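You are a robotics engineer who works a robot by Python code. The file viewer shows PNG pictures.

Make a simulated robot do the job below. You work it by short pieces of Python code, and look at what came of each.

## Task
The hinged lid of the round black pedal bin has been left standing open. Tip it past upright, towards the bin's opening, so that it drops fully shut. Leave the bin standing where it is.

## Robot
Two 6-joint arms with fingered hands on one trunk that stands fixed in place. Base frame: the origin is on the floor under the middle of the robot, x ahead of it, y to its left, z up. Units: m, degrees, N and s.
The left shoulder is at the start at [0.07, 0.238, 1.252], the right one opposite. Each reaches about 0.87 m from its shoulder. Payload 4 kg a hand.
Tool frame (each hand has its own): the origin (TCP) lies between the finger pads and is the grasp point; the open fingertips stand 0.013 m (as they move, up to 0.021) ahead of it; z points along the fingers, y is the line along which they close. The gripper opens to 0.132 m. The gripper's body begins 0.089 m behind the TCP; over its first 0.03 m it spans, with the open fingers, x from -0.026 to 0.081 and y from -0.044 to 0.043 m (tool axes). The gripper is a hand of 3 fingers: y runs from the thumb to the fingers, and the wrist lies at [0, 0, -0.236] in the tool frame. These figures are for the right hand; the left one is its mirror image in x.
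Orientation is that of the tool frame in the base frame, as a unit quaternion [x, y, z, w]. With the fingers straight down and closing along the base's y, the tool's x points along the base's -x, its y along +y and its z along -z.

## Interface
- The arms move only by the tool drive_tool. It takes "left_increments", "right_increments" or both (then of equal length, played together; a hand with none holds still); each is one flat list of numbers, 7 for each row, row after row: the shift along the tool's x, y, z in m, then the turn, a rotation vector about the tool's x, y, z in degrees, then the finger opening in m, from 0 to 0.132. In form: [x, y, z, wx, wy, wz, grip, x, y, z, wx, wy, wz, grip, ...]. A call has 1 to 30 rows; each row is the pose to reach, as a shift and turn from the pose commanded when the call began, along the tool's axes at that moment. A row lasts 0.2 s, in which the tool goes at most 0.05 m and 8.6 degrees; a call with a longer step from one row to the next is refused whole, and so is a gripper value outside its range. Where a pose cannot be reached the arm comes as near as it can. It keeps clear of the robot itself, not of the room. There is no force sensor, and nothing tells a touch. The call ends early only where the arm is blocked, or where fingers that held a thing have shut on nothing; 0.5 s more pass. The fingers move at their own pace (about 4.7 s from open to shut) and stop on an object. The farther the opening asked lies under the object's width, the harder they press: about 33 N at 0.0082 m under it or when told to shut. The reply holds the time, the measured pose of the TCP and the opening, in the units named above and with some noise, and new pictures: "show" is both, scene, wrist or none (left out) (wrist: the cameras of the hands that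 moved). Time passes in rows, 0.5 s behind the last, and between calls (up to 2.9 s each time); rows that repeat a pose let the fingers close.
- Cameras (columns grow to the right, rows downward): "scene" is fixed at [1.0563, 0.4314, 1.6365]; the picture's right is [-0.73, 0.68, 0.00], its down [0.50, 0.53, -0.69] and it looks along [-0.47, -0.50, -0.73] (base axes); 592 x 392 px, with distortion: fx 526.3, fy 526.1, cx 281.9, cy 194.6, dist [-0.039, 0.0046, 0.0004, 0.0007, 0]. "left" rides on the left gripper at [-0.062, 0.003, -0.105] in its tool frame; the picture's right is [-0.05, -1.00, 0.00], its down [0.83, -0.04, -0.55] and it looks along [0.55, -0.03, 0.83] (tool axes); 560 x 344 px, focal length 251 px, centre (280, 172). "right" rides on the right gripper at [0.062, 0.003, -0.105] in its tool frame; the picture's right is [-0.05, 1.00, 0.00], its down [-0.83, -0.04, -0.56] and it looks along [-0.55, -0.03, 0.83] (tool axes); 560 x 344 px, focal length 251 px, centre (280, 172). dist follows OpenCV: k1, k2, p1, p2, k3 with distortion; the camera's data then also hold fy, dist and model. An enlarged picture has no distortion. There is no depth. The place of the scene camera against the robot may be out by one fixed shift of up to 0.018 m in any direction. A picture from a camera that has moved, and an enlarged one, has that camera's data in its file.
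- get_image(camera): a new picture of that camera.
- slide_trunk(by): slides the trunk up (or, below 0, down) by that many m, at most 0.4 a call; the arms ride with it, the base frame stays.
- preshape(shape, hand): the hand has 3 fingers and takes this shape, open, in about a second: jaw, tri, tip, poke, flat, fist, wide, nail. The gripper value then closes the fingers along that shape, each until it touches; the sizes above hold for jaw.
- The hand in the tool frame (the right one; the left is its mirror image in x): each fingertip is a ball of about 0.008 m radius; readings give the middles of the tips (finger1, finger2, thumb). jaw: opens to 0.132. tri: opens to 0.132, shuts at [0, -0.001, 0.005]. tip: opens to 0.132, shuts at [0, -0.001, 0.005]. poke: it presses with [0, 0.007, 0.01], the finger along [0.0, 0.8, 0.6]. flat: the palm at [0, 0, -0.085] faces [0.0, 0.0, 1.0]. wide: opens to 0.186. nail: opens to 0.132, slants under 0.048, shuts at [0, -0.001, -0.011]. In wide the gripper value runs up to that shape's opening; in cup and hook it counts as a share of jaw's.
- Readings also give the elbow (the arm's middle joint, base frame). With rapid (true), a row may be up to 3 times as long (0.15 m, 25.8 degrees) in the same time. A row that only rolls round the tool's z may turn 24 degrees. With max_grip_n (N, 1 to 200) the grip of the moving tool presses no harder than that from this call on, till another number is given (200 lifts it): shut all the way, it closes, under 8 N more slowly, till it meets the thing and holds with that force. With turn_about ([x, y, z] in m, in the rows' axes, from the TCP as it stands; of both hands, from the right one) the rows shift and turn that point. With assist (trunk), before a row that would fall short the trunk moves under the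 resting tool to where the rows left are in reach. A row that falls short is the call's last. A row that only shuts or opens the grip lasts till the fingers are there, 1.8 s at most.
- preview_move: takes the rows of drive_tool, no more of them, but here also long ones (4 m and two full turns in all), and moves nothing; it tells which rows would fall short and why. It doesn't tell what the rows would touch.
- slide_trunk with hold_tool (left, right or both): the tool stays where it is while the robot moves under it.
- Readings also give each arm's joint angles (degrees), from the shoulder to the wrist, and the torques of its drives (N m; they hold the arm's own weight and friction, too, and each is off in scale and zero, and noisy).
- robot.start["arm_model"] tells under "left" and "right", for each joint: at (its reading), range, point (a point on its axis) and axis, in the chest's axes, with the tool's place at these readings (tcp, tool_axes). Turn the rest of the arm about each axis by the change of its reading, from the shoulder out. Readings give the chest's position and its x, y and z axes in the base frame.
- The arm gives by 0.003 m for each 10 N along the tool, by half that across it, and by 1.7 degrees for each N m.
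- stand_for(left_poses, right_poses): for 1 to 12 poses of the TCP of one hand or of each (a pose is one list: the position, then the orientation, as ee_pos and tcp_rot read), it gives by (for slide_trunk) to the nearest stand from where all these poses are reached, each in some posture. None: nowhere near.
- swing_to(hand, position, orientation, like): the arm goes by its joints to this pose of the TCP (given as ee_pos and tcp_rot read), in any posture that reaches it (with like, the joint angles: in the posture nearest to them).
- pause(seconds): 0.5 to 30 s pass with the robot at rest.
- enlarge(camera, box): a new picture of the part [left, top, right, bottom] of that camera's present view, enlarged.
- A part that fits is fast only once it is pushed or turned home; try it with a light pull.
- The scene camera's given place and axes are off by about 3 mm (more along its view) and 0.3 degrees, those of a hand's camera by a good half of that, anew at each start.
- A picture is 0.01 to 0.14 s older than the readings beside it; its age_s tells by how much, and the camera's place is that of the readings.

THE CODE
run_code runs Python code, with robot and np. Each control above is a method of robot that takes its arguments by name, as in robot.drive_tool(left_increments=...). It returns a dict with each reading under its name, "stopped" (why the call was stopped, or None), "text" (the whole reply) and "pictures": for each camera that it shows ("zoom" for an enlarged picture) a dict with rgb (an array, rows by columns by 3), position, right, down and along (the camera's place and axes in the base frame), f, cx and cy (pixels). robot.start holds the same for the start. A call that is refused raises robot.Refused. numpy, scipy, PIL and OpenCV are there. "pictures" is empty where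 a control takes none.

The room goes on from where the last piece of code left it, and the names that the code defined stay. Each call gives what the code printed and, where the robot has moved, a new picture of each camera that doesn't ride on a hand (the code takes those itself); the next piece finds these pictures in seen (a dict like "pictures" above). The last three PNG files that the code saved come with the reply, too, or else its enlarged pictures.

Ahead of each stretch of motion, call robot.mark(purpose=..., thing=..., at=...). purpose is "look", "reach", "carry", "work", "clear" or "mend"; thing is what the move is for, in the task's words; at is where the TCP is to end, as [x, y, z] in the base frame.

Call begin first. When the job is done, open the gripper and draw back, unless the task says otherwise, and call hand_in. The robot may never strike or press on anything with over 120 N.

Request:
begin()

```text
The code runs in /workdir/runs/start0.
t: 0.0
left_ee_pos: [0.4325, 0.2367, 0.7975]
left_tcp_rot: [0.0, 1.0, 0.001, -0.001]
left_grip_width: 0.1319
left_shape: jaw
left_fingertips: [[-0.012, 0.0732, 0.005], [0.0117, 0.0741, 0.0052], [0.0002, -0.0753, 0.0044]]
left_joint angles: [5.4, 0.0, 0.0, 108.1, 0.0, -113.5, 90.0]
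left_joint torques: [9.87, -0.44, -0.53, 4.73, -0.03, -0.02, -0.1]
left_elbow: [0.1307, 0.2369, 0.9334]
right_ee_pos: [0.3411, -0.4801, 0.7967]
right_tcp_rot: [0.0, 1.0, 0.001, 0.0]
right_grip_width: 0.132
right_shape: jaw
right_fingertips: [[0.0114, 0.0742, 0.0053], [-0.0122, 0.0744, 0.0054], [-0.0003, -0.0746, 0.0038]]
right_joint angles: [-27.2, 73.9, 0.0, 108.2, 66.2, -69.0, -71.3]
right_joint torques: [6.38, 10.78, 0.91, 1.58, 0.06, -0.05, 0.1]
right_elbow: [0.0546, -0.5442, 1.1599]
trunk travel left (down, up): [-0.698, 0.242]
chest position: [0.0025, -0.0023, 1.2513]
chest axes: [[1.0, -0.0002, -0.0016], [0.0002, 1.0, 0.0011], [0.0016, -0.0011, 1.0]]
at 0 s; pictures: scene
```

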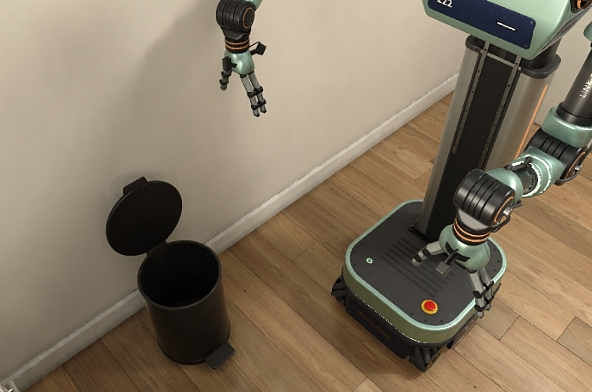

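```python
from PIL import Image
import json
print(robot.start.keys())
print(robot.start['arm_model'])
s=robot.start['pictures']['scene']
print({k:v for k,v in s.items() if k!='rgb'})
z=robot.enlarge(camera='scene',box=[80,160,280,380])
print({k:v for k,v in z['pictures']['zoom'].items() if k!='rgb'}, z['pictures']['zoom']['rgb'].shape)
Z0=z['pictures']['zoom']
Image.fromarray(Z0['rgb']).save('z0.png')
r=robot.get_image(camera='right'); R0=r['pictures']['right']
print({k:v for k,v in R0.items() if k!='rgb'})
Image.fromarray(R0['rgb']).resize((1120,688),Image.LANCZOS).save('r0.png')
l=robot.get_image(camera='left'); L0=l['pictures']['left']
print({k:v for k,v in L0.items() if k!='rgb'})
Image.fromarray(L0['rgb']).resize((1120,688),Image.LANCZOS).save('l0.png')
```

```text
dict_keys(['stopped', 'text', 't', 'left_ee_pos', 'left_tcp_rot', 'left_grip_width', 'left_shape', 'left_fingertips', 'left_joint angles', 'left_joint torques', 'left_elbow', 'right_ee_pos', 'right_tcp_rot', 'right_grip_width', 'right_shape', 'right_fingertips', 'right_joint angles', 'right_joint torques', 'right_elbow', 'trunk travel left (down, up)', 'chest position', 'chest axes', 'pictures', 'arm_model'])
{'left': {'at': [5.37, 0.02, 0.0, 108.12, 0.03, -113.46, 90.01], 'range': [[-66.0, 170.0], [-23.0, 147.0], [0.0, 0.0], [2.0, 144.0], [-164.0, 164.0], [-115.0, 115.0], [-172.0, 172.0]], 'point': [[0.068, 0.1692, 0.0004], [0.068, 0.239, 0.0003], [0.0772, 0.239, -0.0954], [0.1283, 0.2388, -0.316], [0.2328, 0.2388, -0.303], [0.4294, 0.2389, -0.2172], [0.4295, 0.2388, -0.2722]], 'axis': [[0.0, -1.0, 0.0011], [0.9955, 0.0001, 0.0952], [0.0, 0.0, 0.0], [0.0, -1.0, 0.0007], [-0.9165, -0.0003, -0.4001], [-0.0001, -1.0, 0.0011], [-0.0021, 0.0011, 1.0]], 'slides': [False, False, False, False, False, False, False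], 'tcp': [0.4299, 0.2386, -0.4535], 'tool_axes': [[-1.0, 0.0, -0.0021], [0.0, 1.0, -0.0011], [0.0021, -0.0011, -1.0]]}, 'right': {'at': [-27.24, 73.86, 0.0, 108.16, 66.16, -69.04, -71.31], 'range': [[-66.0, 170.0], [-23.0, 147.0], [0.0, 0.0], [2.0, 144.0], [-164.0, 164.0], [-115.0, 115.0], [-172.0, 172.0]], 'point': [[0.068, -0.1665, 0.0007], [0.068, -0.2363, 0.0008], [0.0558, -0.3287, -0.0229], [0.054, -0.5443, -0.0918], [0.148, -0.5415, -0.1391], [0.3379, -0.4773, -0.2156], [0.3379, -0.4774, -0.2706]], 'axis': [[0.0, -1.0, 0.0011], [-0.8898, 0.0005, 0.4563], [0.0, 0.0, 0.0], [0.4383, -0.277, 0.8551], [0.885, 0.299, -0.3568], [0.3206, -0.9472, 0.0014], [0.0014, -0.001, -1.0]], 'slides': [False, False, False, False, False, False, False], 'tcp': [0.3382, -0.4775, -0.452], 'tool_axes': [[-1.0, -0.0002, -0.0014], [-0.0002, 1.0, -0.001], [0.0014, -0.001, -1.0]]}}
{'position': array([1.0563, 0.4314, 1.6365]), 'right': array([-0.7292,  0.6843,  0.    ]), 'down': array([ 0.4972,  0.5297, -0.6872]), 'along': array([-0.4703, -0.5011, -0.7265]), 'f': 526.3, 'cx': 281.9, 'cy': 194.6, 'fy': 526.1, 'dist': array([-0.039 ,  0.0046,  0.0004,  0.0007,  0.    ]), 'model': 'radial', 'age_s': 0.059}
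{'position': array([1.0563, 0.4314, 1.6365]), 'right': array([-0.7292,  0.6843,  0.    ]), 'down': array([ 0.4972,  0.5297, -0.6872]), 'along': array([-0.4703, -0.5011, -0.7265]), 'f': 929.3, 'cx': 477.8, 'cy': 61.5, 'age_s': 0.059} (393, 592, 3)
{'position': array([ 0.2788, -0.4767,  0.9025]), 'right': array([5.150e-02, 9.986e-01, 9.000e-04]), 'down': array([ 0.8321, -0.0434,  0.553 ]), 'along': array([ 0.5523, -0.0278, -0.8332]), 'f': 251.4, 'cx': 280.0, 'cy': 172.0, 'age_s': 0.043}
{'position': array([0.4935, 0.2405, 0.9032]), 'right': array([ 0.0513, -0.9987, -0.0023]), 'down': array([-0.8295, -0.0438,  0.5567]), 'along': array([-0.5561, -0.0265, -0.8307]), 'f': 251.4, 'cx': 280.0, 'cy': 172.0, 'age_s': 0.037}
at 0 s; pictures: z0.png, r0.png, l0.png
```

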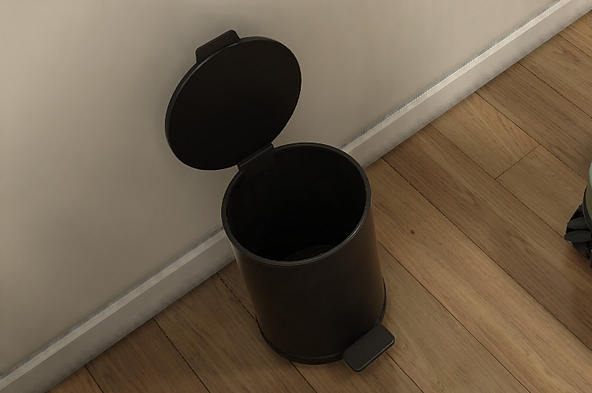

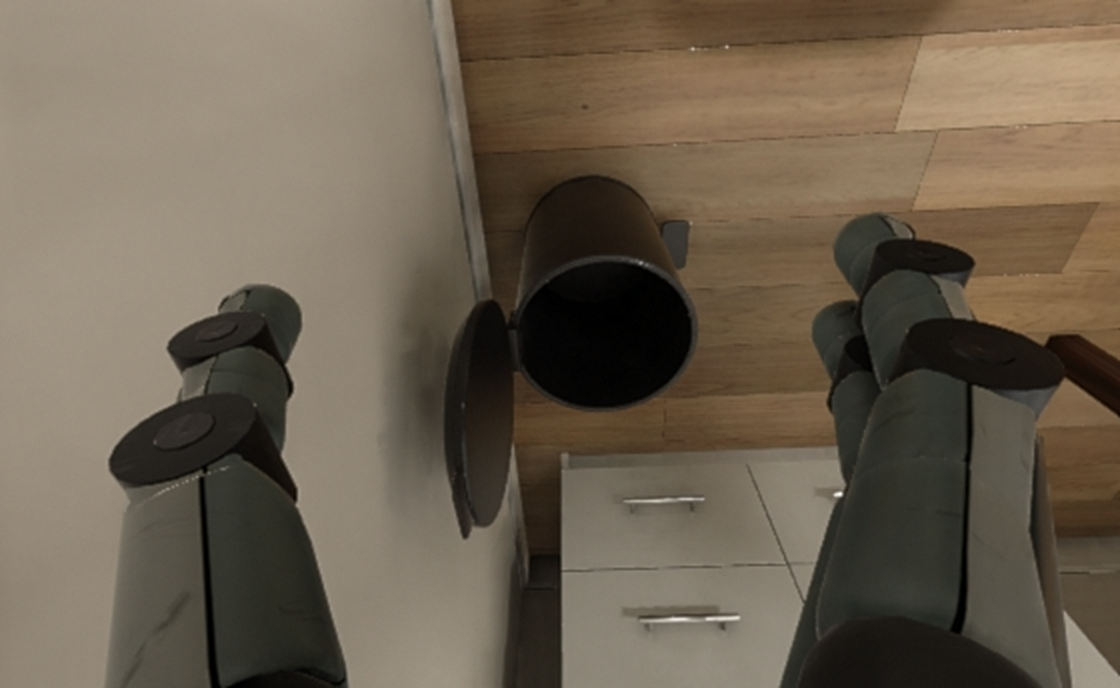

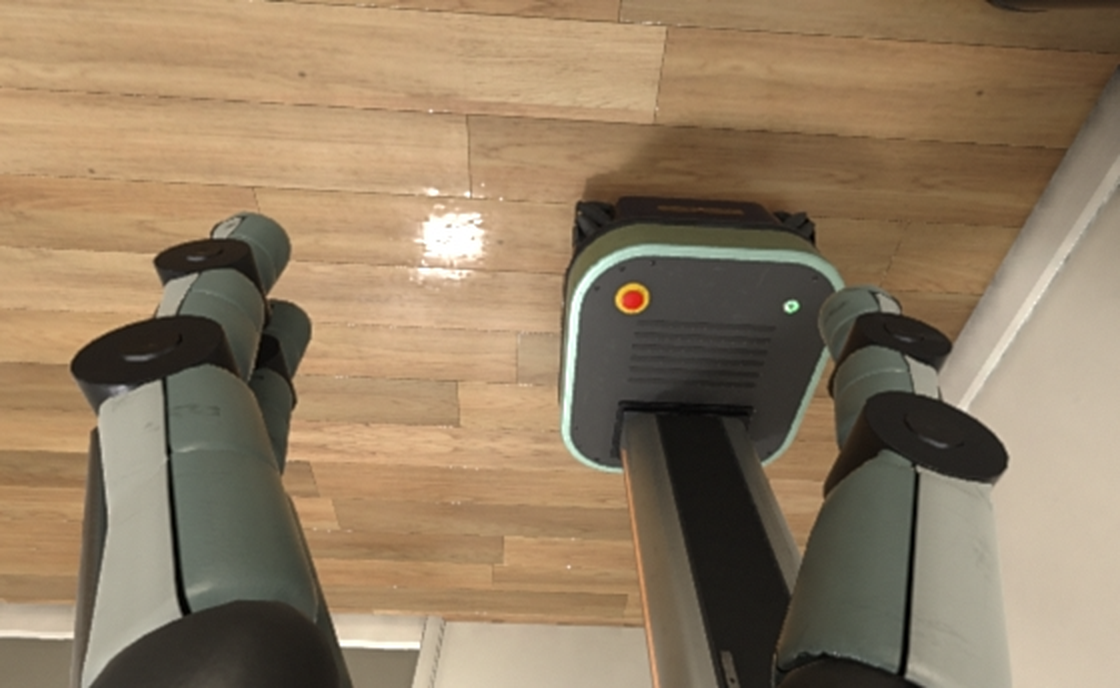

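```python
def gam(rgb,g=0.5):
    return (255*(rgb/255.0)**g).astype(np.uint8)
z=robot.enlarge(camera='scene',box=[90,170,210,270]); Z1=z['pictures']['zoom']
print({k:v for k,v in Z1.items() if k!='rgb'}, Z1['rgb'].shape)
Image.fromarray(gam(Z1['rgb'])).resize((Z1['rgb'].shape[1]*2,Z1['rgb'].shape[0]*2),Image.LANCZOS).save('z1.png')
z=robot.enlarge(camera='right',box=[190,110,370,290]); Z2=z['pictures']['zoom']
print({k:v for k,v in Z2.items() if k!='rgb'}, Z2['rgb'].shape)
Image.fromarray(gam(Z2['rgb'])).resize((Z2['rgb'].shape[1]*2,Z2['rgb'].shape[0]*2),Image.LANCZOS).save('z2.png')
Image.fromarray(gam(Z0['rgb'])).resize((Z0['rgb'].shape[1]*2,Z0['rgb'].shape[0]*2),Image.LANCZOS).save('z0.png')
```

```text
{'position': array([1.0563, 0.4314, 1.6365]), 'right': array([-0.7292,  0.6843,  0.    ]), 'down': array([ 0.4972,  0.5297, -0.6872]), 'along': array([-0.4703, -0.5011, -0.7265]), 'f': 2051.7, 'cx': 812.6, 'cy': 96.5, 'age_s': 0.059} (393, 592, 3)
{'position': array([ 0.2788, -0.4767,  0.9025]), 'right': array([5.150e-02, 9.986e-01, 9.000e-04]), 'down': array([ 0.8321, -0.0434,  0.553 ]), 'along': array([ 0.5523, -0.0278, -0.8332]), 'f': 480.5, 'cx': 280.0, 'cy': 118.5, 'age_s': 0.043} (344, 560, 3)
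at 0 s; pictures: z1.png, z2.png, z0.png
```

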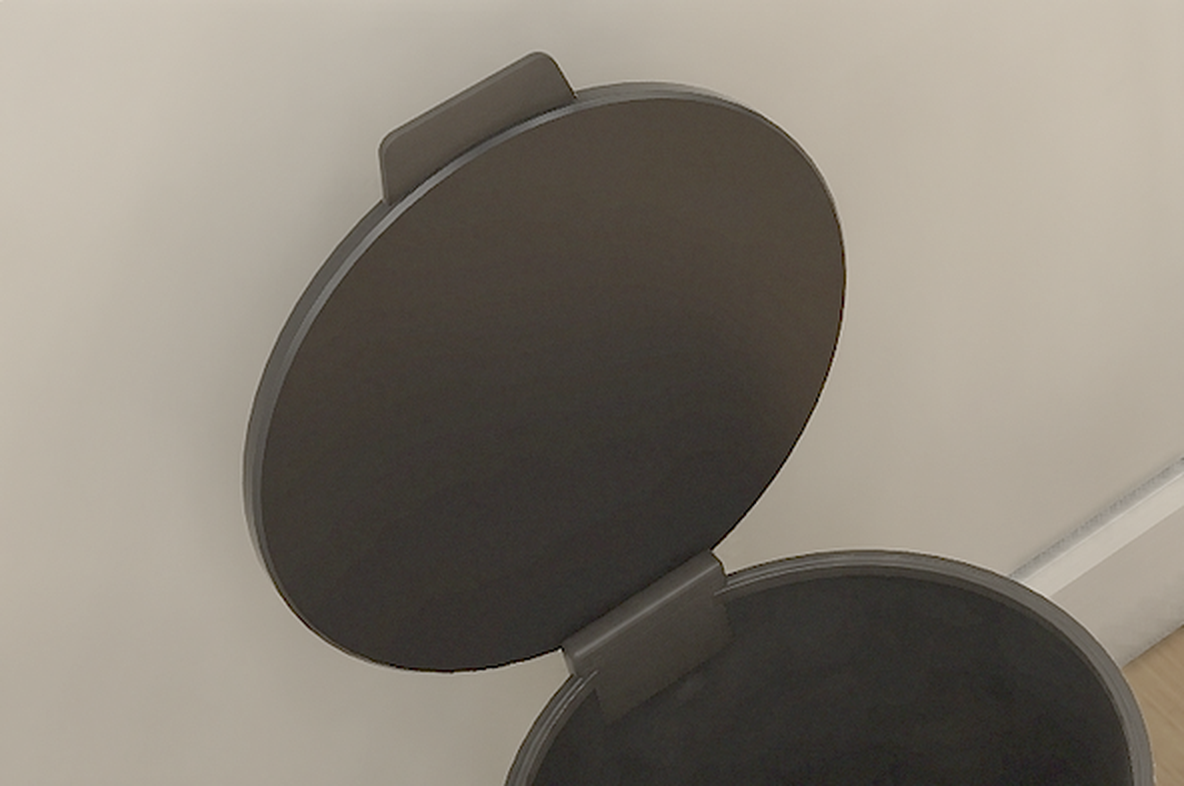

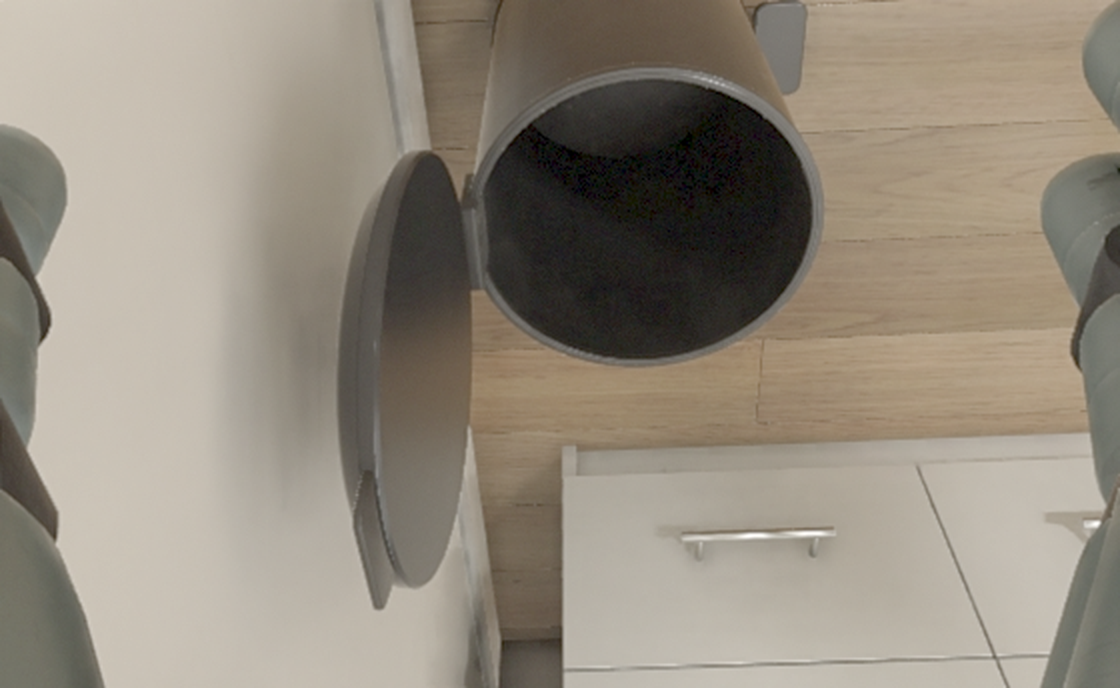

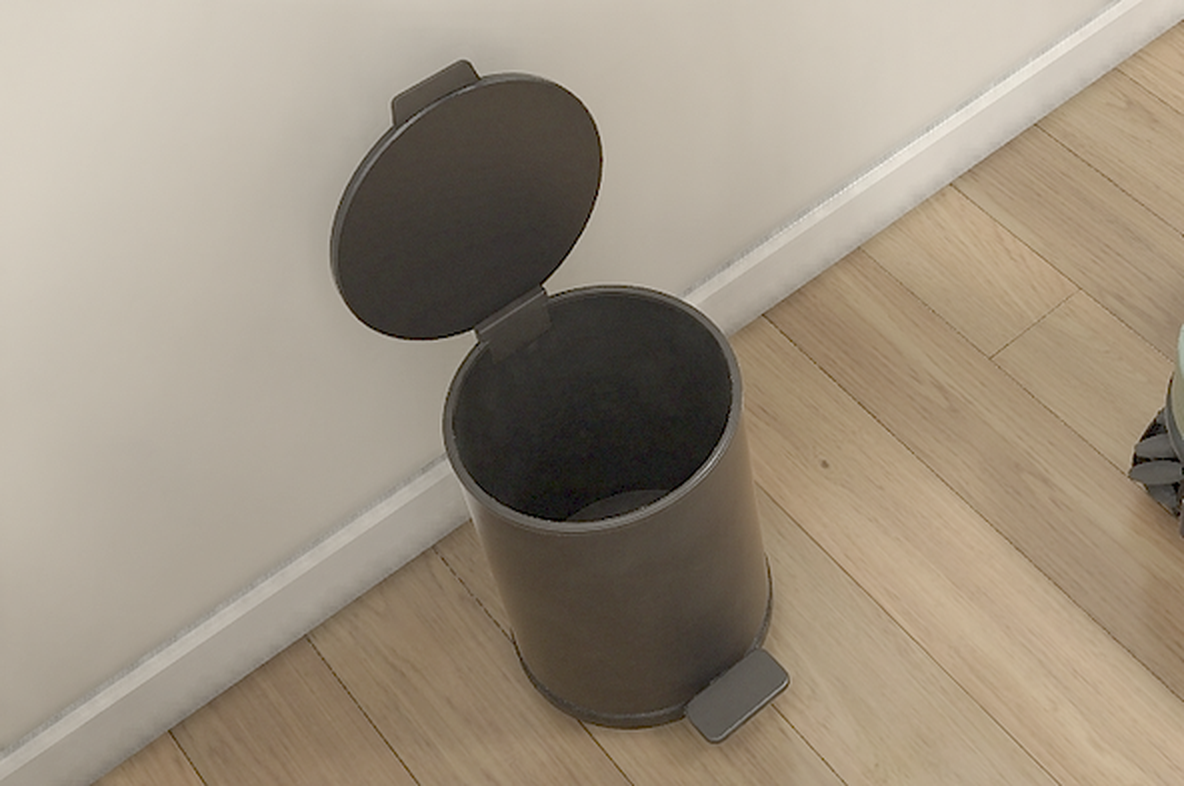

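```python
def ray(P,u,v,s=2):
    u=(u+0.5)/s-0.5; v=(v+0.5)/s-0.5
    d=P['along']+P['right']*(u-P['cx'])/P['f']+P['down']*(v-P['cy'])/P['f']
    return np.array(P['position']),d/np.linalg.norm(d)
def tri(*rs):
    A=np.zeros((3,3));b=np.zeros(3)
    for o,d in rs:
        M=np.eye(3)-np.outer(d,d);A+=M;b+=M@o
    p=np.linalg.solve(A,b)
    return p.round(4),[round(float(np.linalg.norm(np.cross(p-o,d))),4) for o,d in rs]
def onz(r,z):
    o,d=r; return (o+d*(z-o[2])/d[2]).round(4)
print('tab far top',tri(ray(Z1,383,142),ray(Z2,378,606)))
print('tab near top',tri(ray(Z1,542,53),ray(Z2,357,513)))
print('tab near base',tri(ray(Z1,577,98),ray(Z2,369,473)))
print('hinge near',tri(ray(Z1,712,551),ray(Z2,465,205)))
print('hinge far',tri(ray(Z1,563,645),ray(Z2,475,290)))
print('pedal',tri(ray(Z0,790,678),ray(Z2,806,5)), tri(ray(Z0,716,741),ray(Z2,798,92)))
print('knot',tri(ray(Z0,825,464),ray(R0,585,106)),tri(ray(Z0,825,464),ray(L0,980,92)),tri(ray(R0,585,106),ray(L0,980,92)))
for p in [(100,782),(470,520),(735,335),(1183,20)]:
    print('skirt floor',onz(ray(Z0,*p),0))
for p in [(453,0),(490,295)]:
    print('skirt floor R',onz(ray(R0,*p),0))
for p in [(410,0),(430,148),(500,640)]:
    print('skirt floor Z2',onz(ray(Z2,*p),0))
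from scipy.optimize import least_squares
# rim
rim0=[(444,420),(470,352),(608,285),(690,302),(742,385),(720,455),(650,515),(575,534),(500,515),(455,468)]
rim2=[(824,210),(790,122),(720,78),(650,66),(560,85),(500,135),(510,320),(560,353),(630,367),(720,351),(790,296)]
def res(p):
    out=[]
    for P,pts in((Z0,rim0),(Z2,rim2)):
        for q in pts:
            x=onz(ray(P,*q),p[2]) if False else (lambda o,d:o+d*(p[2]-o[2])/d[2])(*ray(P,*q))
            out.append(np.hypot(x[0]-p[0],x[1]-p[1])-p[3])
    return out
f=least_squares(res,[0.7,-0.4,0.3,0.11]);print('rim',f.x,np.round(f.fun,4))
lid1=[(260,500),(275,400),(320,305),(400,213),(500,140),(640,98),(740,108),(810,165),(845,270),(825,380),(770,490),(450,671),(350,655),(280,590)]
lid2=[(424,153),(450,180),(470,300),(470,400),(460,500),(440,565),(415,587),(392,555),(381,450),(381,350),(390,250),(405,185)]
def res2(p):
    c=p[:3]; yaw,tilt,r=p[3:]
    n=np.array([-np.sin(yaw)*np.cos(tilt),np.cos(yaw)*np.cos(tilt),np.sin(tilt)])
    a=np.array([np.cos(yaw),np.sin(yaw),0]); b=np.cross(a,n)
    t=np.linspace(0,2*np.pi,4000)
    C=c+r*(np.outer(np.cos(t),a)+np.outer(np.sin(t),b))
    out=[]
    for P,pts in((Z1,lid1),(Z2,lid2)):
        for q in pts:
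            o,d=ray(P,*q)
            out.append(np.min(np.linalg.norm(np.cross(C-o,d),axis=1)))
    return out
f2=least_squares(res2,[0.68,-0.57,0.42,0,0.15,0.11],diff_step=1e-3,x_scale=[.01,.01,.01,.1,.1,.01]);print('lid',f2.x,np.degrees(f2.x[3:5]),np.round(f2.fun,4))
```

```text
tab far top (array([ 0.6899, -0.5899,  0.608 ]), [0.0023, 0.0023])
tab near top (array([ 0.6242, -0.5902,  0.6063]), [0.0031, 0.0031])
tab near base (array([ 0.619 , -0.5857,  0.5852]), [0.0011, 0.0011])
hinge near (array([ 0.6207, -0.5617,  0.3457]), [0.0035, 0.0035])
hinge far (array([ 0.691 , -0.5614,  0.3478]), [0.003, 0.003])
pedal (array([ 0.6106, -0.2639,  0.0284]), [0.0034, 0.0034]) (array([ 0.6994, -0.2632,  0.0282]), [0.0025, 0.0025])
knot (array([ 0.4166, -0.4446, -0.0197]), [0.0041, 0.0041]) (array([ 0.4151, -0.4534, -0.0237]), [0.004, 0.004]) (array([ 0.413 , -0.4428, -0.0048]), [0.0016, 0.0016])
skirt floor [ 1.1267 -0.6292  0.    ]
skirt floor [ 0.7311 -0.6315  0.    ]
skirt floor [ 0.3913 -0.6306  0.    ]
skirt floor [-0.3395 -0.6316  0.    ]
skirt floor R [ 0.2573 -0.6342  0.    ]
skirt floor R [ 0.7496 -0.643   0.    ]
skirt floor Z2 [ 0.5938 -0.6381  0.    ]
skirt floor Z2 [ 0.756  -0.6392  0.    ]
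skirt floor Z2 [ 1.6252 -0.64    0.    ]
rim [ 0.65552313 -0.43892767  0.33338396  0.12594065] [ 0.0015  0.0019 -0.0002  0.0003 -0.0037 -0.0053 -0.0021  0.0014  0.0011
  0.0005  0.0027  0.003   0.0015  0.0014  0.0017 -0.0015 -0.0032 -0.0016
 -0.0011  0.0013  0.0003]
lid [ 6.58222118e-01 -5.72067129e-01  4.66089152e-01 -2.94728993e-04
  6.54628149e-02  1.25530364e-01] [-0.01688673  3.75074301] [0.0002 0.0005 0.0012 0.0008 0.0013 0.0004 0.0007 0.0016 0.0017 0.0018
 0.0003 0.0016 0.0001 0.0005 0.0034 0.001  0.0008 0.0006 0.0009 0.0008
 0.002  0.0005 0.0015 0.0016 0.0009 0.0002]
at 0 s; pictures: none, as the robot has not moved
```

```python
def rayS(P,u,v,sh):
    o,d=ray(P,u,v)
    if P is Z0 or P is Z1: o=o+sh
    return o,d
pairs=[[(Z1,383,142),(Z2,378,606)],[(Z1,542,53),(Z2,357,513)],[(Z1,712,551),(Z2,465,205)],[(Z1,563,645),(Z2,475,290)],[(Z0,790,678),(Z2,806,5)],[(Z0,716,741),(Z2,798,92)]]
def oz(r,z):
    o,d=r; return o+d*(z-o[2])/d[2]
def resall(p):
    sh=p[:3]; out=[]
    for a,b in pairs:
        (o1,d1),(o2,d2)=rayS(*a,sh),rayS(*b,sh)
        n=np.cross(d1,d2);n/=np.linalg.norm(n); out.append((o1-o2)@n)
    k=[oz(rayS(*q,sh),0) for q in[(Z0,825,464),(R0,585,106),(L0,980,92)]]
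    out+=list((k[0]-k[1])[:2])+list(0.5*(k[0]-k[2])[:2])
    out.append(oz(rayS(Z0,470,520,sh),0)[1]-oz(rayS(Z2,430,148,sh),0)[1])
    for P,pts in((Z0,rim0),(Z2,rim2)):
        for q in pts:
            x=oz(rayS(P,*q,sh),p[5]); out.append(np.hypot(x[0]-p[3],x[1]-p[4])-p[6])
    return out
f=least_squares(resall,[0,0,0,0.655,-0.44,0.333,0.126]);print(f.x.round(4),np.round(f.fun,4))
SH=f.x[:3]
for a,b in pairs: print(tri(rayS(*a,SH),rayS(*b,SH)))
def res2(p):
    c=p[:3]; yaw,tilt,r=p[3:]
    n=np.array([-np.sin(yaw)*np.cos(tilt),np.cos(yaw)*np.cos(tilt),np.sin(tilt)])
    a=np.array([np.cos(yaw),np.sin(yaw),0]); b=np.cross(a,n)
    t=np.linspace(0,2*np.pi,20000)
    C=c+r*(np.outer(np.cos(t),a)+np.outer(np.sin(t),b))
    out=[]
    for P,pts in((Z1,lid1),(Z2,lid2)):
        for q in pts:
            o,d=rayS(P,*q,SH)
            out.append(np.min(np.linalg.norm(np.cross(C-o,d),axis=1)))
    return out
f2=least_squares(res2,[0.66,-0.57,0.47,0.01,0.1,0.125],diff_step=1e-3,x_scale=[.01,.01,.01,.1,.1,.01]);print('lid',f2.x,np.degrees(f2.x[3:5]),np.round(f2.fun,4))
# skirting top against the wall: lines along x
def yz_line(r):
    o,d=r; return o[1:],d[1:]
def isect(a,b):
    t=np.linalg.solve(np.c_[a[1],-b[1]],b[0]-a[0]); return a[0]+t[0]*a[1]
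print('wall/skirt top',isect(yz_line(rayS(Z0,440,457,SH)),yz_line(ray(Z2,398,148))),isect(yz_line(rayS(Z0,700,285,SH)),yz_line(ray(Z2,374,2))))
z=robot.enlarge(camera='scene',box=[190,0,300,125]); Z3=z['pictures']['zoom']
Image.fromarray(gam(Z3['rgb'],.7)).resize((1184,786),Image.LANCZOS).save('z3.png')
z=robot.enlarge(camera='scene',box=[400,150,540,330]); Z4=z['pictures']['zoom']
Image.fromarray(gam(Z4['rgb'],.7)).resize((1184,786),Image.LANCZOS).save('z4.png')
```

```text
[-0.0215 -0.0157 -0.0164  0.6451 -0.4371  0.3471  0.1228] [ 0.0001  0.0016  0.0014  0.0006  0.0005 -0.0013  0.0011 -0.0015 -0.0016
 -0.0021  0.0027 -0.0013 -0.001  -0.0008  0.0017 -0.0004 -0.0019  0.0002
  0.0022  0.0003 -0.0016 -0.0001  0.     -0.0007  0.      0.0017 -0.0002
 -0.      0.0011  0.0006  0.0013 -0.0013]
(array([ 0.6769, -0.5849,  0.6155]), [0.0, 0.0])
(array([ 0.6129, -0.585 ,  0.6141]), [0.0008, 0.0008])
(array([ 0.6103, -0.5573,  0.3593]), [0.0007, 0.0007])
(array([ 0.6788, -0.5571,  0.3612]), [0.0003, 0.0003])
(array([ 0.6011, -0.2666,  0.0475]), [0.0003, 0.0003])
(array([ 0.6878, -0.2659,  0.0475]), [0.0006, 0.0006])
lid [ 0.64543858 -0.56836256  0.47469518 -0.00173053  0.06617813  0.12259832] [-0.09915218  3.7917274 ] [0.0013 0.0009 0.0003 0.0006 0.     0.0004 0.0005 0.0008 0.0002 0.0001
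 0.002  0.0003 0.0006 0.0002 0.     0.0017 0.0007 0.0003 0.0006 0.0001
 0.0018 0.0026 0.0002 0.0006 0.0004 0.0002]
wall/skirt top [-0.65175717  0.09830895] [-0.65366015  0.08976804]
at 0 s; pictures: z3.png, z4.png
```

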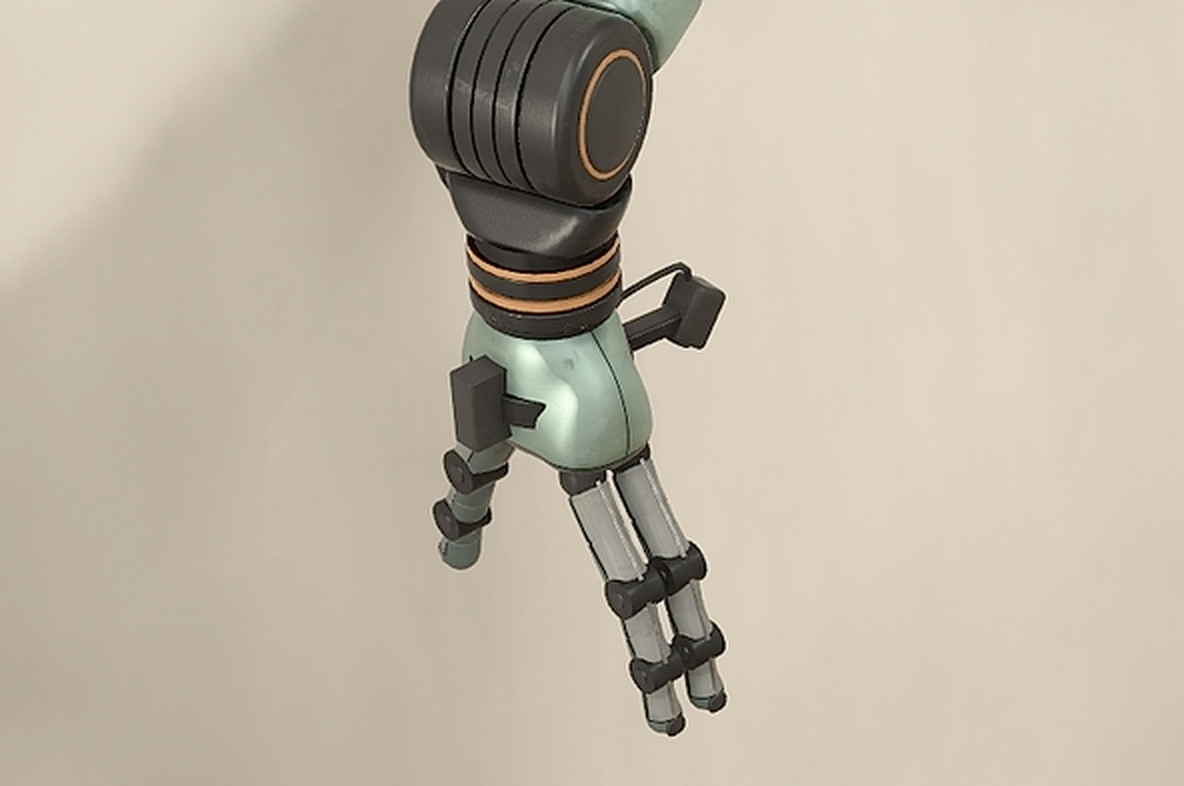

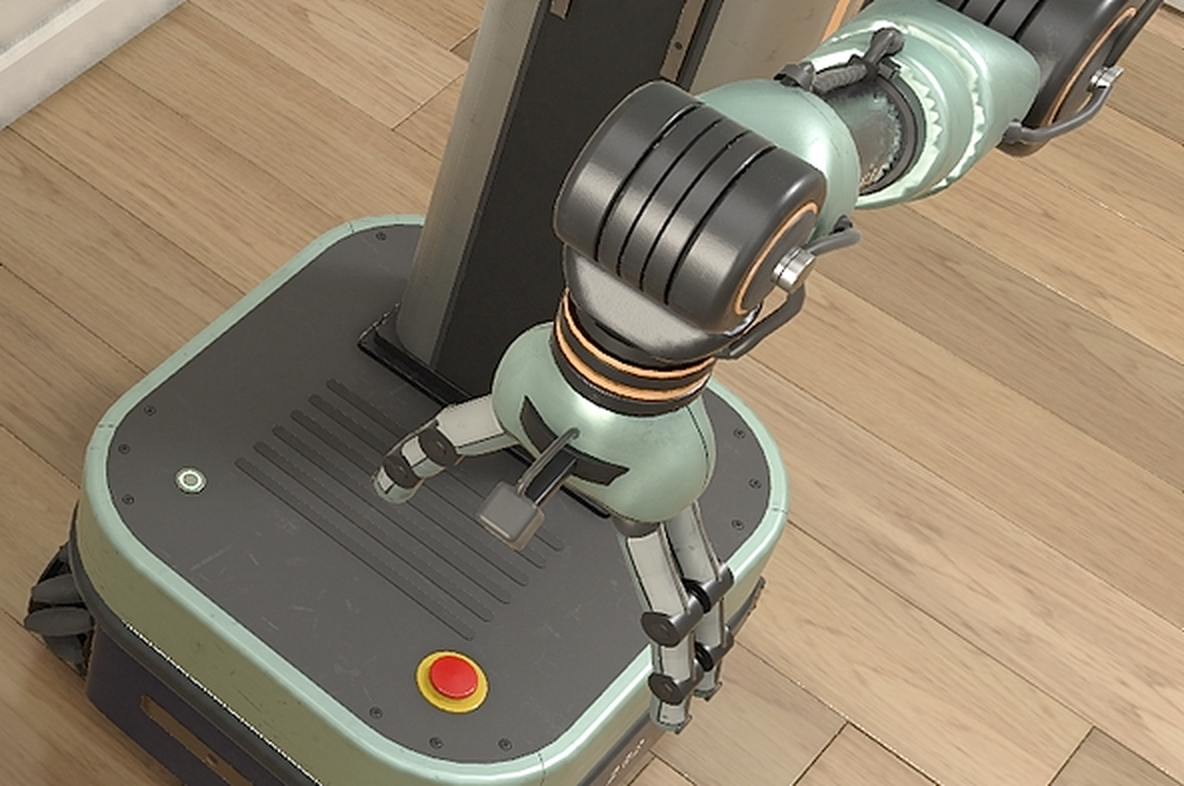

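```python
from scipy.spatial.transform import Rotation as Rot, Slerp
st=robot.start
p0=np.array(st['right_ee_pos']); Q0=Rot.from_quat(st['right_tcp_rot'])
# thumb knuckles in tool frame
for q,x in(((215,335),0.011),((183,430),0.012),((258,315),0.0),((918,255),0.023),((980,350),0.024)):
    o,d=ray(R0,*q); o=Q0.inv().apply(o-p0); d=Q0.inv().apply(d); print(q,(o+d*(x-o[0])/d[0]).round(4))
Qd=Rot.from_quat([0,1,0,0])
for roll in(10,-10):
    Q=Rot.from_euler('y',-45,degrees=True)*Qd*Rot.from_euler('z',roll,degrees=True)
    print(roll,Q.as_matrix().round(3).T)
QW=Rot.from_euler('y',-45,degrees=True)*Qd*Rot.from_euler('z',10,degrees=True)
TH=np.array([0,-0.075,0.004])
def tcp_for(th,Q=QW): return np.array(th)-Q.apply(TH)
poses=[list(tcp_for(t))+list(QW.as_quat()) for t in([0.53,-0.62,0.61],[0.65,-0.621,0.594],[0.65,-0.50,0.587])]
print(np.round(poses,3))
print(robot.stand_for(right_poses=poses)['text'])
AM=st['arm_model']['right']
def fk(q):
    R=Rot.identity(); t=np.zeros(3); pts=[]
    for i in range(7):
        a=np.array(AM['axis'][i]); p=np.array(AM['point'][i])
        pts.append(R.apply(p)+t)
        if np.linalg.norm(a)<.5: continue
        r=Rot.from_rotvec(a/np.linalg.norm(a)*np.radians(q[i]-AM['at'][i]))
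        t=R.apply(p-r.apply(p))+t; R=R*r
    return R.apply(AM['tcp'])+t, R*Rot.from_matrix(np.array(AM['tool_axes']).T), np.array(pts)
def ik(p,Q,ch,q0):
    def e(q):
        a,b,_=fk(q); return np.r_[a+ch-p,0.3*(b*Q.inv()).as_rotvec(),1e-3*q[2]]
    s=least_squares(e,q0); return s.x,np.linalg.norm(s.fun)
for dz in(-0.17,-0.2,-0.23):
    ch=np.array(st['chest position'])+[0,0,dz]; q=np.array(AM['at'])
    for P in poses:
        q,e=ik(np.array(P[:3]),QW,ch,q); pts=fk(q)[2]+ch
        print(dz,q.round(0),round(e,4),'elbow',pts[3].round(3),'wrist',pts[5].round(3))
```

```text
(215, 335) [ 0.011  -0.0696 -0.0195]
(183, 430) [ 0.012  -0.0568 -0.0491]
(258, 315) [ 0.     -0.0792  0.0083]
(918, 255) [ 0.023   0.065  -0.0227]
(980, 350) [ 0.024   0.0545 -0.0533]
10 [[-0.696  0.174 -0.696]
 [ 0.123  0.985  0.123]
 [ 0.707  0.    -0.707]]
-10 [[-0.696 -0.174 -0.696]
 [-0.123  0.985 -0.123]
 [ 0.707 -0.    -0.707]]
[[ 0.536 -0.546  0.622  0.081  0.92   0.033  0.381]
 [ 0.656 -0.547  0.606  0.081  0.92   0.033  0.381]
 [ 0.656 -0.426  0.599  0.081  0.92   0.033  0.381]]
by: -0.2
-0.17 [ -8.  51.  -0.  82.  61. -32. -92.] 0.0 elbow [ 0.071 -0.489  0.879] wrist [ 0.369 -0.546  0.789]
-0.17 [  25.   34.    0.   48.   56.  -40. -116.] 0.0 elbow [ 0.212 -0.418  0.855] wrist [ 0.489 -0.547  0.773]
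-0.17 [ 16.  24.  -0.  69.  32. -43. -92.] 0.0 elbow [ 0.18  -0.369  0.809] wrist [ 0.489 -0.426  0.766]
-0.2 [-72. 123.  -0.  87. 118.  25. -74.] 0.0 elbow [ 0.247 -0.507  1.079] wrist [ 0.369 -0.546  0.789]
-0.2 [-91. 144.   0.  56. 101.  26. -30.] 0.0 elbow [ 0.329 -0.428  1.019] wrist [ 0.489 -0.547  0.773]
-0.2 [-84. 154.   0.  75. 142.  26. -65.] 0.0 elbow [ 0.361 -0.378  1.052] wrist [ 0.489 -0.426  0.766]
-0.23 [-62. 117.  -0.  91. 120.  18. -83.] 0.0 elbow [ 0.212 -0.525  1.063] wrist [ 0.369 -0.546  0.789]
-0.23 [-84. 142.  -0.  62.  99.  23. -32.] 0.0 elbow [ 0.323 -0.438  1.02 ] wrist [ 0.489 -0.547  0.773]
-0.23 [-78. 152.  -0.  80. 143.  25. -69.] 0.0 elbow [ 0.355 -0.387  1.05 ] wrist [ 0.489 -0.426  0.766]
at 0 s; pictures: scene
```

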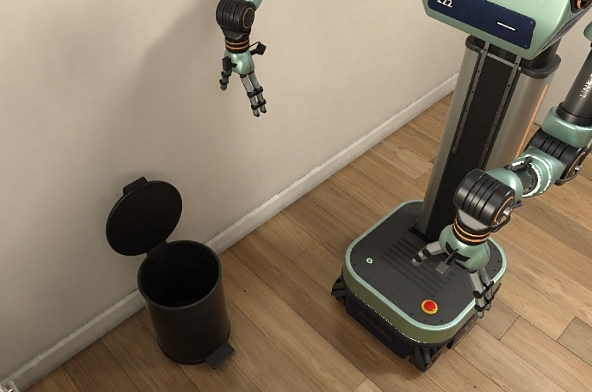

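```python
def rows(pc,Qc,poses,g=0.132):
    out=[]
    for p,Q in poses:
        out+=list(Qc.inv().apply(p-pc))+list((Qc.inv()*Q).as_rotvec(degrees=True))+[g]
    return [float(x) for x in out]
def ease(n): 
    t=np.arange(1,n+1)/n; return 0.5-0.5*np.cos(np.pi*t)
PA=tcp_for([0.535,-0.617,0.597])
robot.mark(purpose='reach',thing='lid of the pedal bin',at=[float(x) for x in PA])
r=robot.slide_trunk(by=-0.2); print(r['text'])
pc=np.array(r['right_ee_pos']); Qc=Rot.from_quat(r['right_tcp_rot'])
sl=Slerp([0,1],Rot.concatenate([Qc,QW]))
rw=rows(pc,Qc,[(pc+(PA-pc)*s,sl(min(s,1))) for s in ease(10)])
pv=robot.preview_move(right_increments=rw); print(pv['text'], {k:v for k,v in pv.items() if k not in('text','pictures')})
```

```text
t: 3.0
left_ee_pos: [0.4319, 0.2368, 0.5984]
left_tcp_rot: [0.0, 1.0, 0.001, -0.001]
left_grip_width: 0.1319
left_shape: jaw
left_fingertips: [[-0.012, 0.0732, 0.005], [0.0117, 0.0741, 0.0052], [0.0002, -0.0753, 0.0044]]
left_joint angles: [5.4, 0.0, 0.0, 108.2, -0.1, -113.7, 90.0]
left_joint torques: [9.21, -0.97, -0.43, 4.65, -0.05, 0.11, -0.13]
left_elbow: [0.1297, 0.2377, 0.7363]
right_ee_pos: [0.3409, -0.4785, 0.5986]
right_tcp_rot: [0.0, 1.0, 0.001, 0.0]
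right_grip_width: 0.132
right_shape: jaw
right_fingertips: [[0.0114, 0.0742, 0.0053], [-0.0122, 0.0744, 0.0054], [-0.0003, -0.0746, 0.0038]]
right_joint angles: [-27.1, 73.9, 0.0, 108.1, 66.3, -69.1, -71.3]
right_joint torques: [6.68, 10.75, 0.91, 1.63, -0.05, -0.2, 0.11]
right_elbow: [0.0579, -0.5474, 0.9589]
trunk travel left (down, up): [-0.498, 0.442]
chest position: [0.0009, -0.0003, 1.0516]
chest axes: [[1.0, 0.0, -0.0014], [0.0, 1.0, 0.0011], [0.0014, -0.0011, 1.0]]
every row is in reach
right fingertips at the last pose, as now bent (base frame): [[0.544, -0.468, 0.606], [0.561, -0.472, 0.623], [0.534, -0.617, 0.597]] {'stopped': None, 'every row is in reach': '', 'right fingertips at the last pose, as now bent (base frame)': [[0.544, -0.468, 0.606], [0.561, -0.472, 0.623], [0.534, -0.617, 0.597]]}
at 3 s; pictures: scene
```

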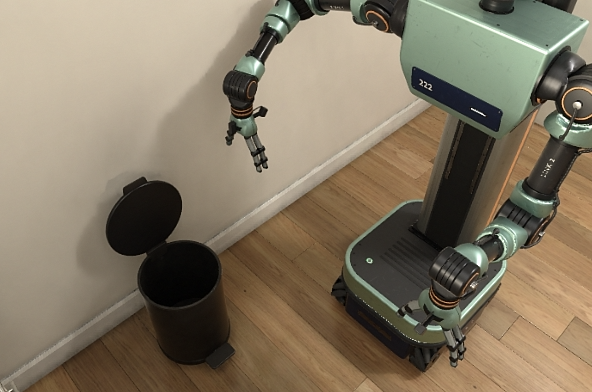

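```python
R1=robot.get_image(camera='right')['pictures']['right']
Image.fromarray(gam(R1['rgb'],.6)).resize((1120,688),Image.LANCZOS).save('r1.png')
def ik(p,Q,ch,q0):
    q=np.array(q0,float)
    def e(q):
        a,b,_=fk(q); return np.r_[a+ch-p,0.3*(b*Q.inv()).as_rotvec()]
    for _ in range(30):
        e0=e(q); J=np.array([(e(q+np.eye(7)[i]*1e-3)-e0)/1e-3 for i in range(7)]).T
        d=-np.linalg.pinv(J)@e0; q+=d*min(1,5/max(1e-9,np.abs(d).max()))
    return q,np.linalg.norm(e(q))
ch=np.array(r['chest position']); q=np.array(r['right_joint angles'])
path=[(pc+(PA-pc)*s,sl(min(s,1))) for s in ease(10)]+[(np.array(P[:3]),QW) for P in poses[1:]]
for p,Q in path:
    q,e=ik(p,Q,ch,q); pts=fk(q)[2]+ch
    print(q.round(0),round(e,4),'elbow',pts[3].round(3),'wrist',pts[5].round(3))
```

```text
[-26.  73.   0. 107.  66. -69. -72.] 0.0 elbow [ 0.054 -0.543  0.954] wrist [ 0.341 -0.481  0.835]
[-26.  73.   0. 106.  66. -65. -72.] 0.0 elbow [ 0.055 -0.544  0.957] wrist [ 0.342 -0.487  0.835]
[-26.  73.   0. 105.  65. -60. -72.] 0.0 elbow [ 0.056 -0.543  0.956] wrist [ 0.344 -0.495  0.834]
[-24.  71.   0. 102.  64. -55. -73.] 0.0 elbow [ 0.055 -0.54   0.947] wrist [ 0.347 -0.505  0.83 ]
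[-21.  68.   0.  99.  62. -50. -75.] 0.0 elbow [ 0.053 -0.534  0.93 ] wrist [ 0.351 -0.515  0.822]
[-18.  64.   0.  95.  60. -45. -78.] 0.0 elbow [ 0.054 -0.524  0.908] wrist [ 0.356 -0.525  0.811]
[-14.  59.   0.  91.  59. -41. -81.] 0.0 elbow [ 0.058 -0.513  0.887] wrist [ 0.362 -0.533  0.799]
[-11.  56.   0.  87.  59. -37. -85.] 0.0 elbow [ 0.064 -0.502  0.87 ] wrist [ 0.368 -0.538  0.787]
[ -9.  54.   0.  85.  60. -35. -88.] 0.0 elbow [ 0.07  -0.495  0.86 ] wrist [ 0.373 -0.542  0.779]
[ -8.  53.   0.  84.  60. -34. -89.] 0.0 elbow [ 0.072 -0.492  0.857] wrist [ 0.374 -0.543  0.776]
[  24.   36.    0.   55.   53.  -43. -110.] 0.0 elbow [ 0.202 -0.425  0.828] wrist [ 0.489 -0.547  0.773]
[ 16.  26.  -0.  74.  31. -47. -89.] 0.0 elbow [ 0.177 -0.377  0.783] wrist [ 0.489 -0.426  0.766]
at 3 s; pictures: r1.png
```

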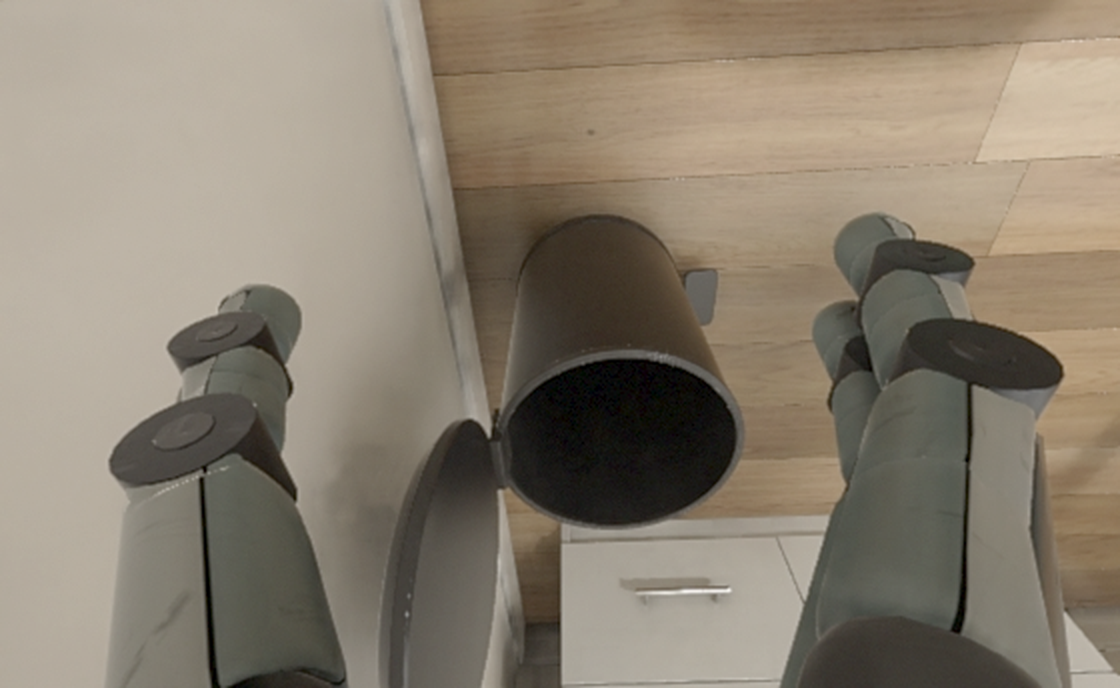

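```python
print('skirt floor',onz(ray(R1,420,0),0),onz(ray(R1,490,400),0))
print('skirt top',isect(yz_line(ray(R1,384,0)),yz_line(ray(Z2,374,2))),onz(ray(R1,384,0),0.09),onz(ray(R1,462,418),0.09))
r=robot.drive_tool(right_increments=rw,show='wrist'); print(r['text'])
pc,Qc=PA.copy(),QW
R2=r['pictures']['right']
Image.fromarray(gam(R2['rgb'],.6)).resize((1120,688),Image.LANCZOS).save('r2.png')
```

```text
skirt floor [ 0.2606 -0.6389  0.    ] [ 0.8604 -0.6354  0.    ]
skirt top [-0.65096489  0.10214666] [ 0.2612 -0.6545  0.09  ] [ 0.8215 -0.6655  0.09  ]
t: 5.5
left_ee_pos: [0.4318, 0.2372, 0.5976]
left_tcp_rot: [0.0, 1.0, 0.001, -0.001]
left_grip_width: 0.1319
left_shape: jaw
left_fingertips: [[-0.012, 0.0732, 0.005], [0.0117, 0.0741, 0.0052], [0.0002, -0.0753, 0.0044]]
left_joint angles: [5.4, 0.0, 0.0, 108.2, -0.1, -113.6, 90.0]
left_joint torques: [9.88, -0.67, -0.36, 4.79, -0.03, 0.04, -0.09]
left_elbow: [0.1297, 0.2377, 0.7363]
right_ee_pos: [0.541, -0.5436, 0.6072]
right_tcp_rot: [0.081, 0.92, 0.033, 0.382]
right_grip_width: 0.132
right_shape: jaw
right_fingertips: [[0.0114, 0.0742, 0.0053], [-0.0122, 0.0744, 0.0054], [-0.0003, -0.0746, 0.0038]]
right_joint angles: [-8.9, 53.5, 0.0, 84.6, 59.8, -33.0, -87.7]
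right_joint torques: [8.02, 11.49, 0.86, 3.24, 0.04, 0.54, 0.14]
right_elbow: [0.0712, -0.4957, 0.8606]
right joints allow a turn about the tool's z of: [260.0, -80.0]
trunk travel left (down, up): [-0.498, 0.442]
chest position: [0.0012, -0.0003, 1.0515]
chest axes: [[1.0, 0.0, -0.0017], [0.0, 1.0, 0.0011], [0.0017, -0.0011, 1.0]]
at 5 s; pictures: scene, r2.png
```

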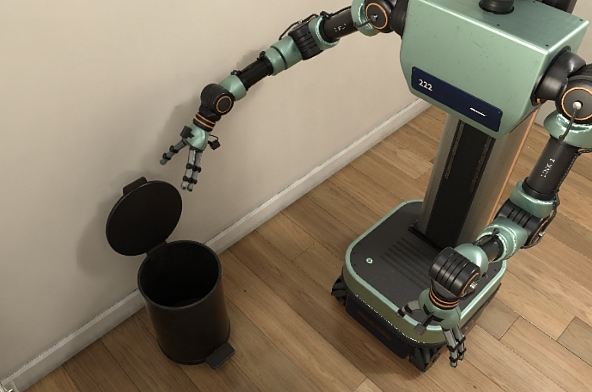

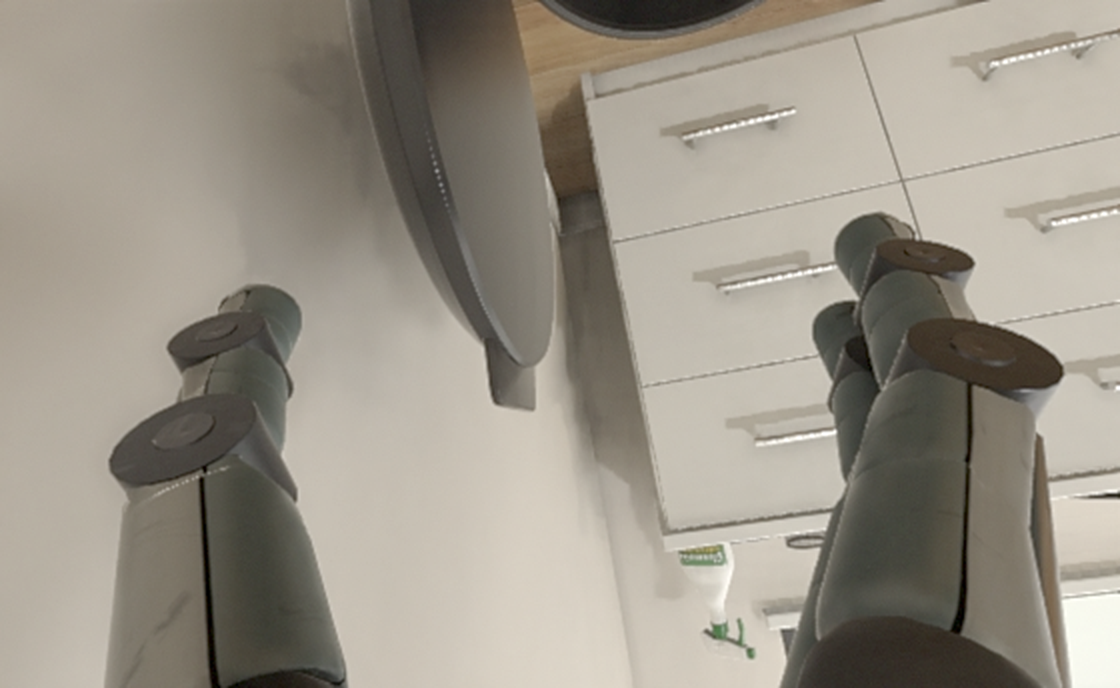

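```python
print('near top',tri(ray(R2,496,403),ray(Z2,357,513)))
print('far top',tri(ray(R2,533,409),ray(Z2,378,606)))
print('near base',tri(ray(R2,490,340),ray(Z2,369,473)))
def onx(r,x):
    o,d=r; return (o+d*(x-o[0])/d[0]).round(4)
for q in((484,340),(450,305),(420,255),(390,180)):
    print(q,onx(ray(R2,*q),0.58),onx(ray(R2,*q),0.615),onx(ray(R2,*q),0.65))
z=robot.enlarge(camera='scene',box=[100,110,230,220]); Z5=z['pictures']['zoom']
Image.fromarray(gam(Z5['rgb'],.7)).resize((1184,786),Image.LANCZOS).save('z5.png')
```

```text
near top (array([ 0.6088, -0.5829,  0.617 ]), [0.0003, 0.0003])
far top (array([ 0.6768, -0.5839,  0.6156]), [0.0009, 0.0009])
near base (array([ 0.6107, -0.5822,  0.592 ]), [0.0001, 0.0001])
(484, 340) [ 0.58   -0.5756  0.5993] [ 0.615  -0.5857  0.5905] [ 0.65   -0.5959  0.5817]
(450, 305) [ 0.58   -0.5857  0.5851] [ 0.615  -0.5981  0.5731] [ 0.65   -0.6105  0.5611]
(420, 255) [ 0.58   -0.5942  0.5651] [ 0.615  -0.6086  0.5486] [ 0.65   -0.6229  0.532 ]
(390, 180) [ 0.58   -0.6024  0.5341] [ 0.615  -0.6186  0.5105] [ 0.65   -0.6347  0.487 ]
at 5 s; pictures: z5.png
```

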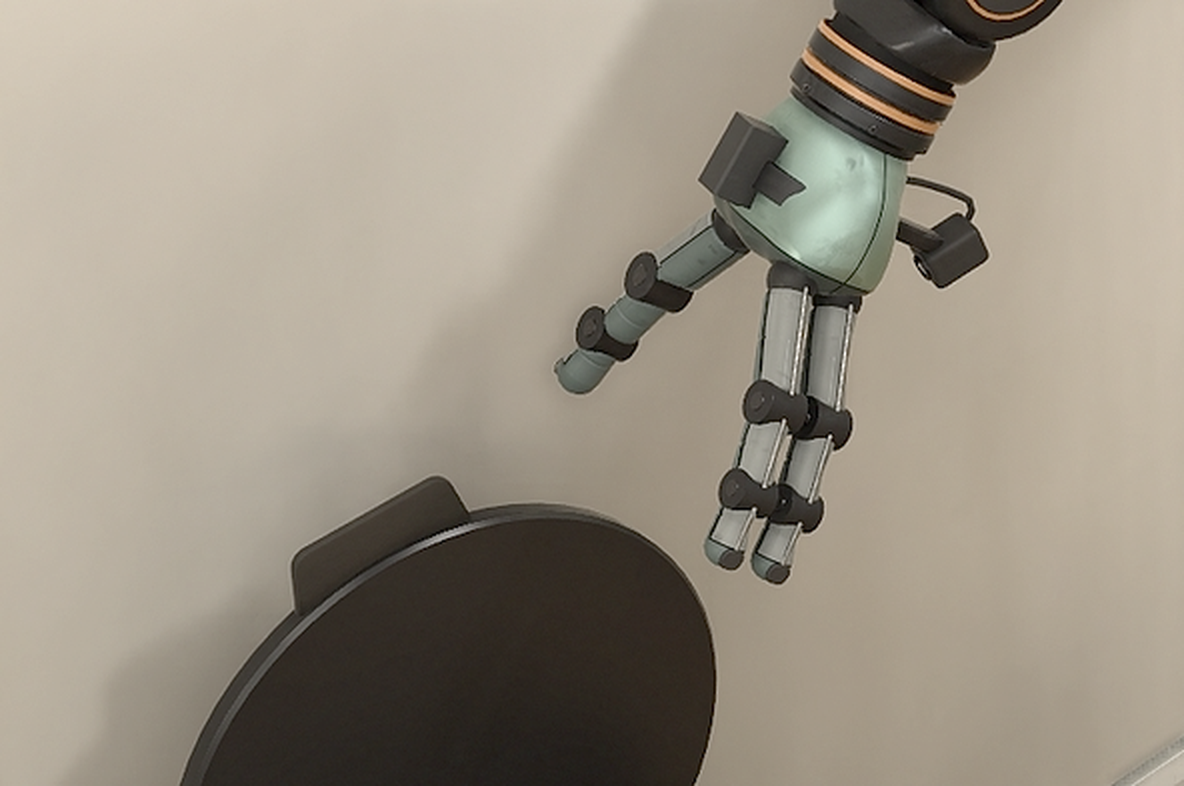

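```python
PB=tcp_for([0.652,-0.614,0.597])
rw1=rows(pc,Qc,[(pc+(PB-pc)*s,QW) for s in ease(6)])
def arc(y): return [0.652,y,0.355+np.sqrt(0.242**2-max(0,y+0.565)**2)]
push=[(tcp_for(arc(-0.614+0.119*s)),QW) for s in ease(9)]
PC=push[-1][0]
pv=robot.preview_move(right_increments=rw1+rows(pc,Qc,push)); print(pv['text'])
assert 'every row is in reach' in pv['text']
robot.mark(purpose='reach',thing='lid of the pedal bin',at=[float(x) for x in PB])
r=robot.drive_tool(right_increments=rw1); print(r['stopped'],r['right_ee_pos'])
pc=PB.copy()
if r['stopped'] is None:
    robot.mark(purpose='work',thing='lid of the pedal bin',at=[float(x) for x in PC])
    r=robot.drive_tool(right_increments=rows(pc,Qc,push),show='both'); print(r['stopped'],r['right_ee_pos'],r['t'])
    pc=PC.copy()
    R3=r['pictures']['right']
    Image.fromarray(gam(R3['rgb'],.6)).resize((1120,688),Image.LANCZOS).save('r3.png')
    Image.fromarray(r['pictures']['scene']['rgb']).save('s3.png')
```

```text
every row is in reach
right fingertips at the last pose, as now bent (base frame): [[0.661, -0.346, 0.596], [0.678, -0.35, 0.612], [0.651, -0.495, 0.587]]
None [0.6567, -0.5407, 0.6091]
None [0.6579, -0.4212, 0.5982] 10.0
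at 10 s; pictures: scene, r3.png, s3.png
```

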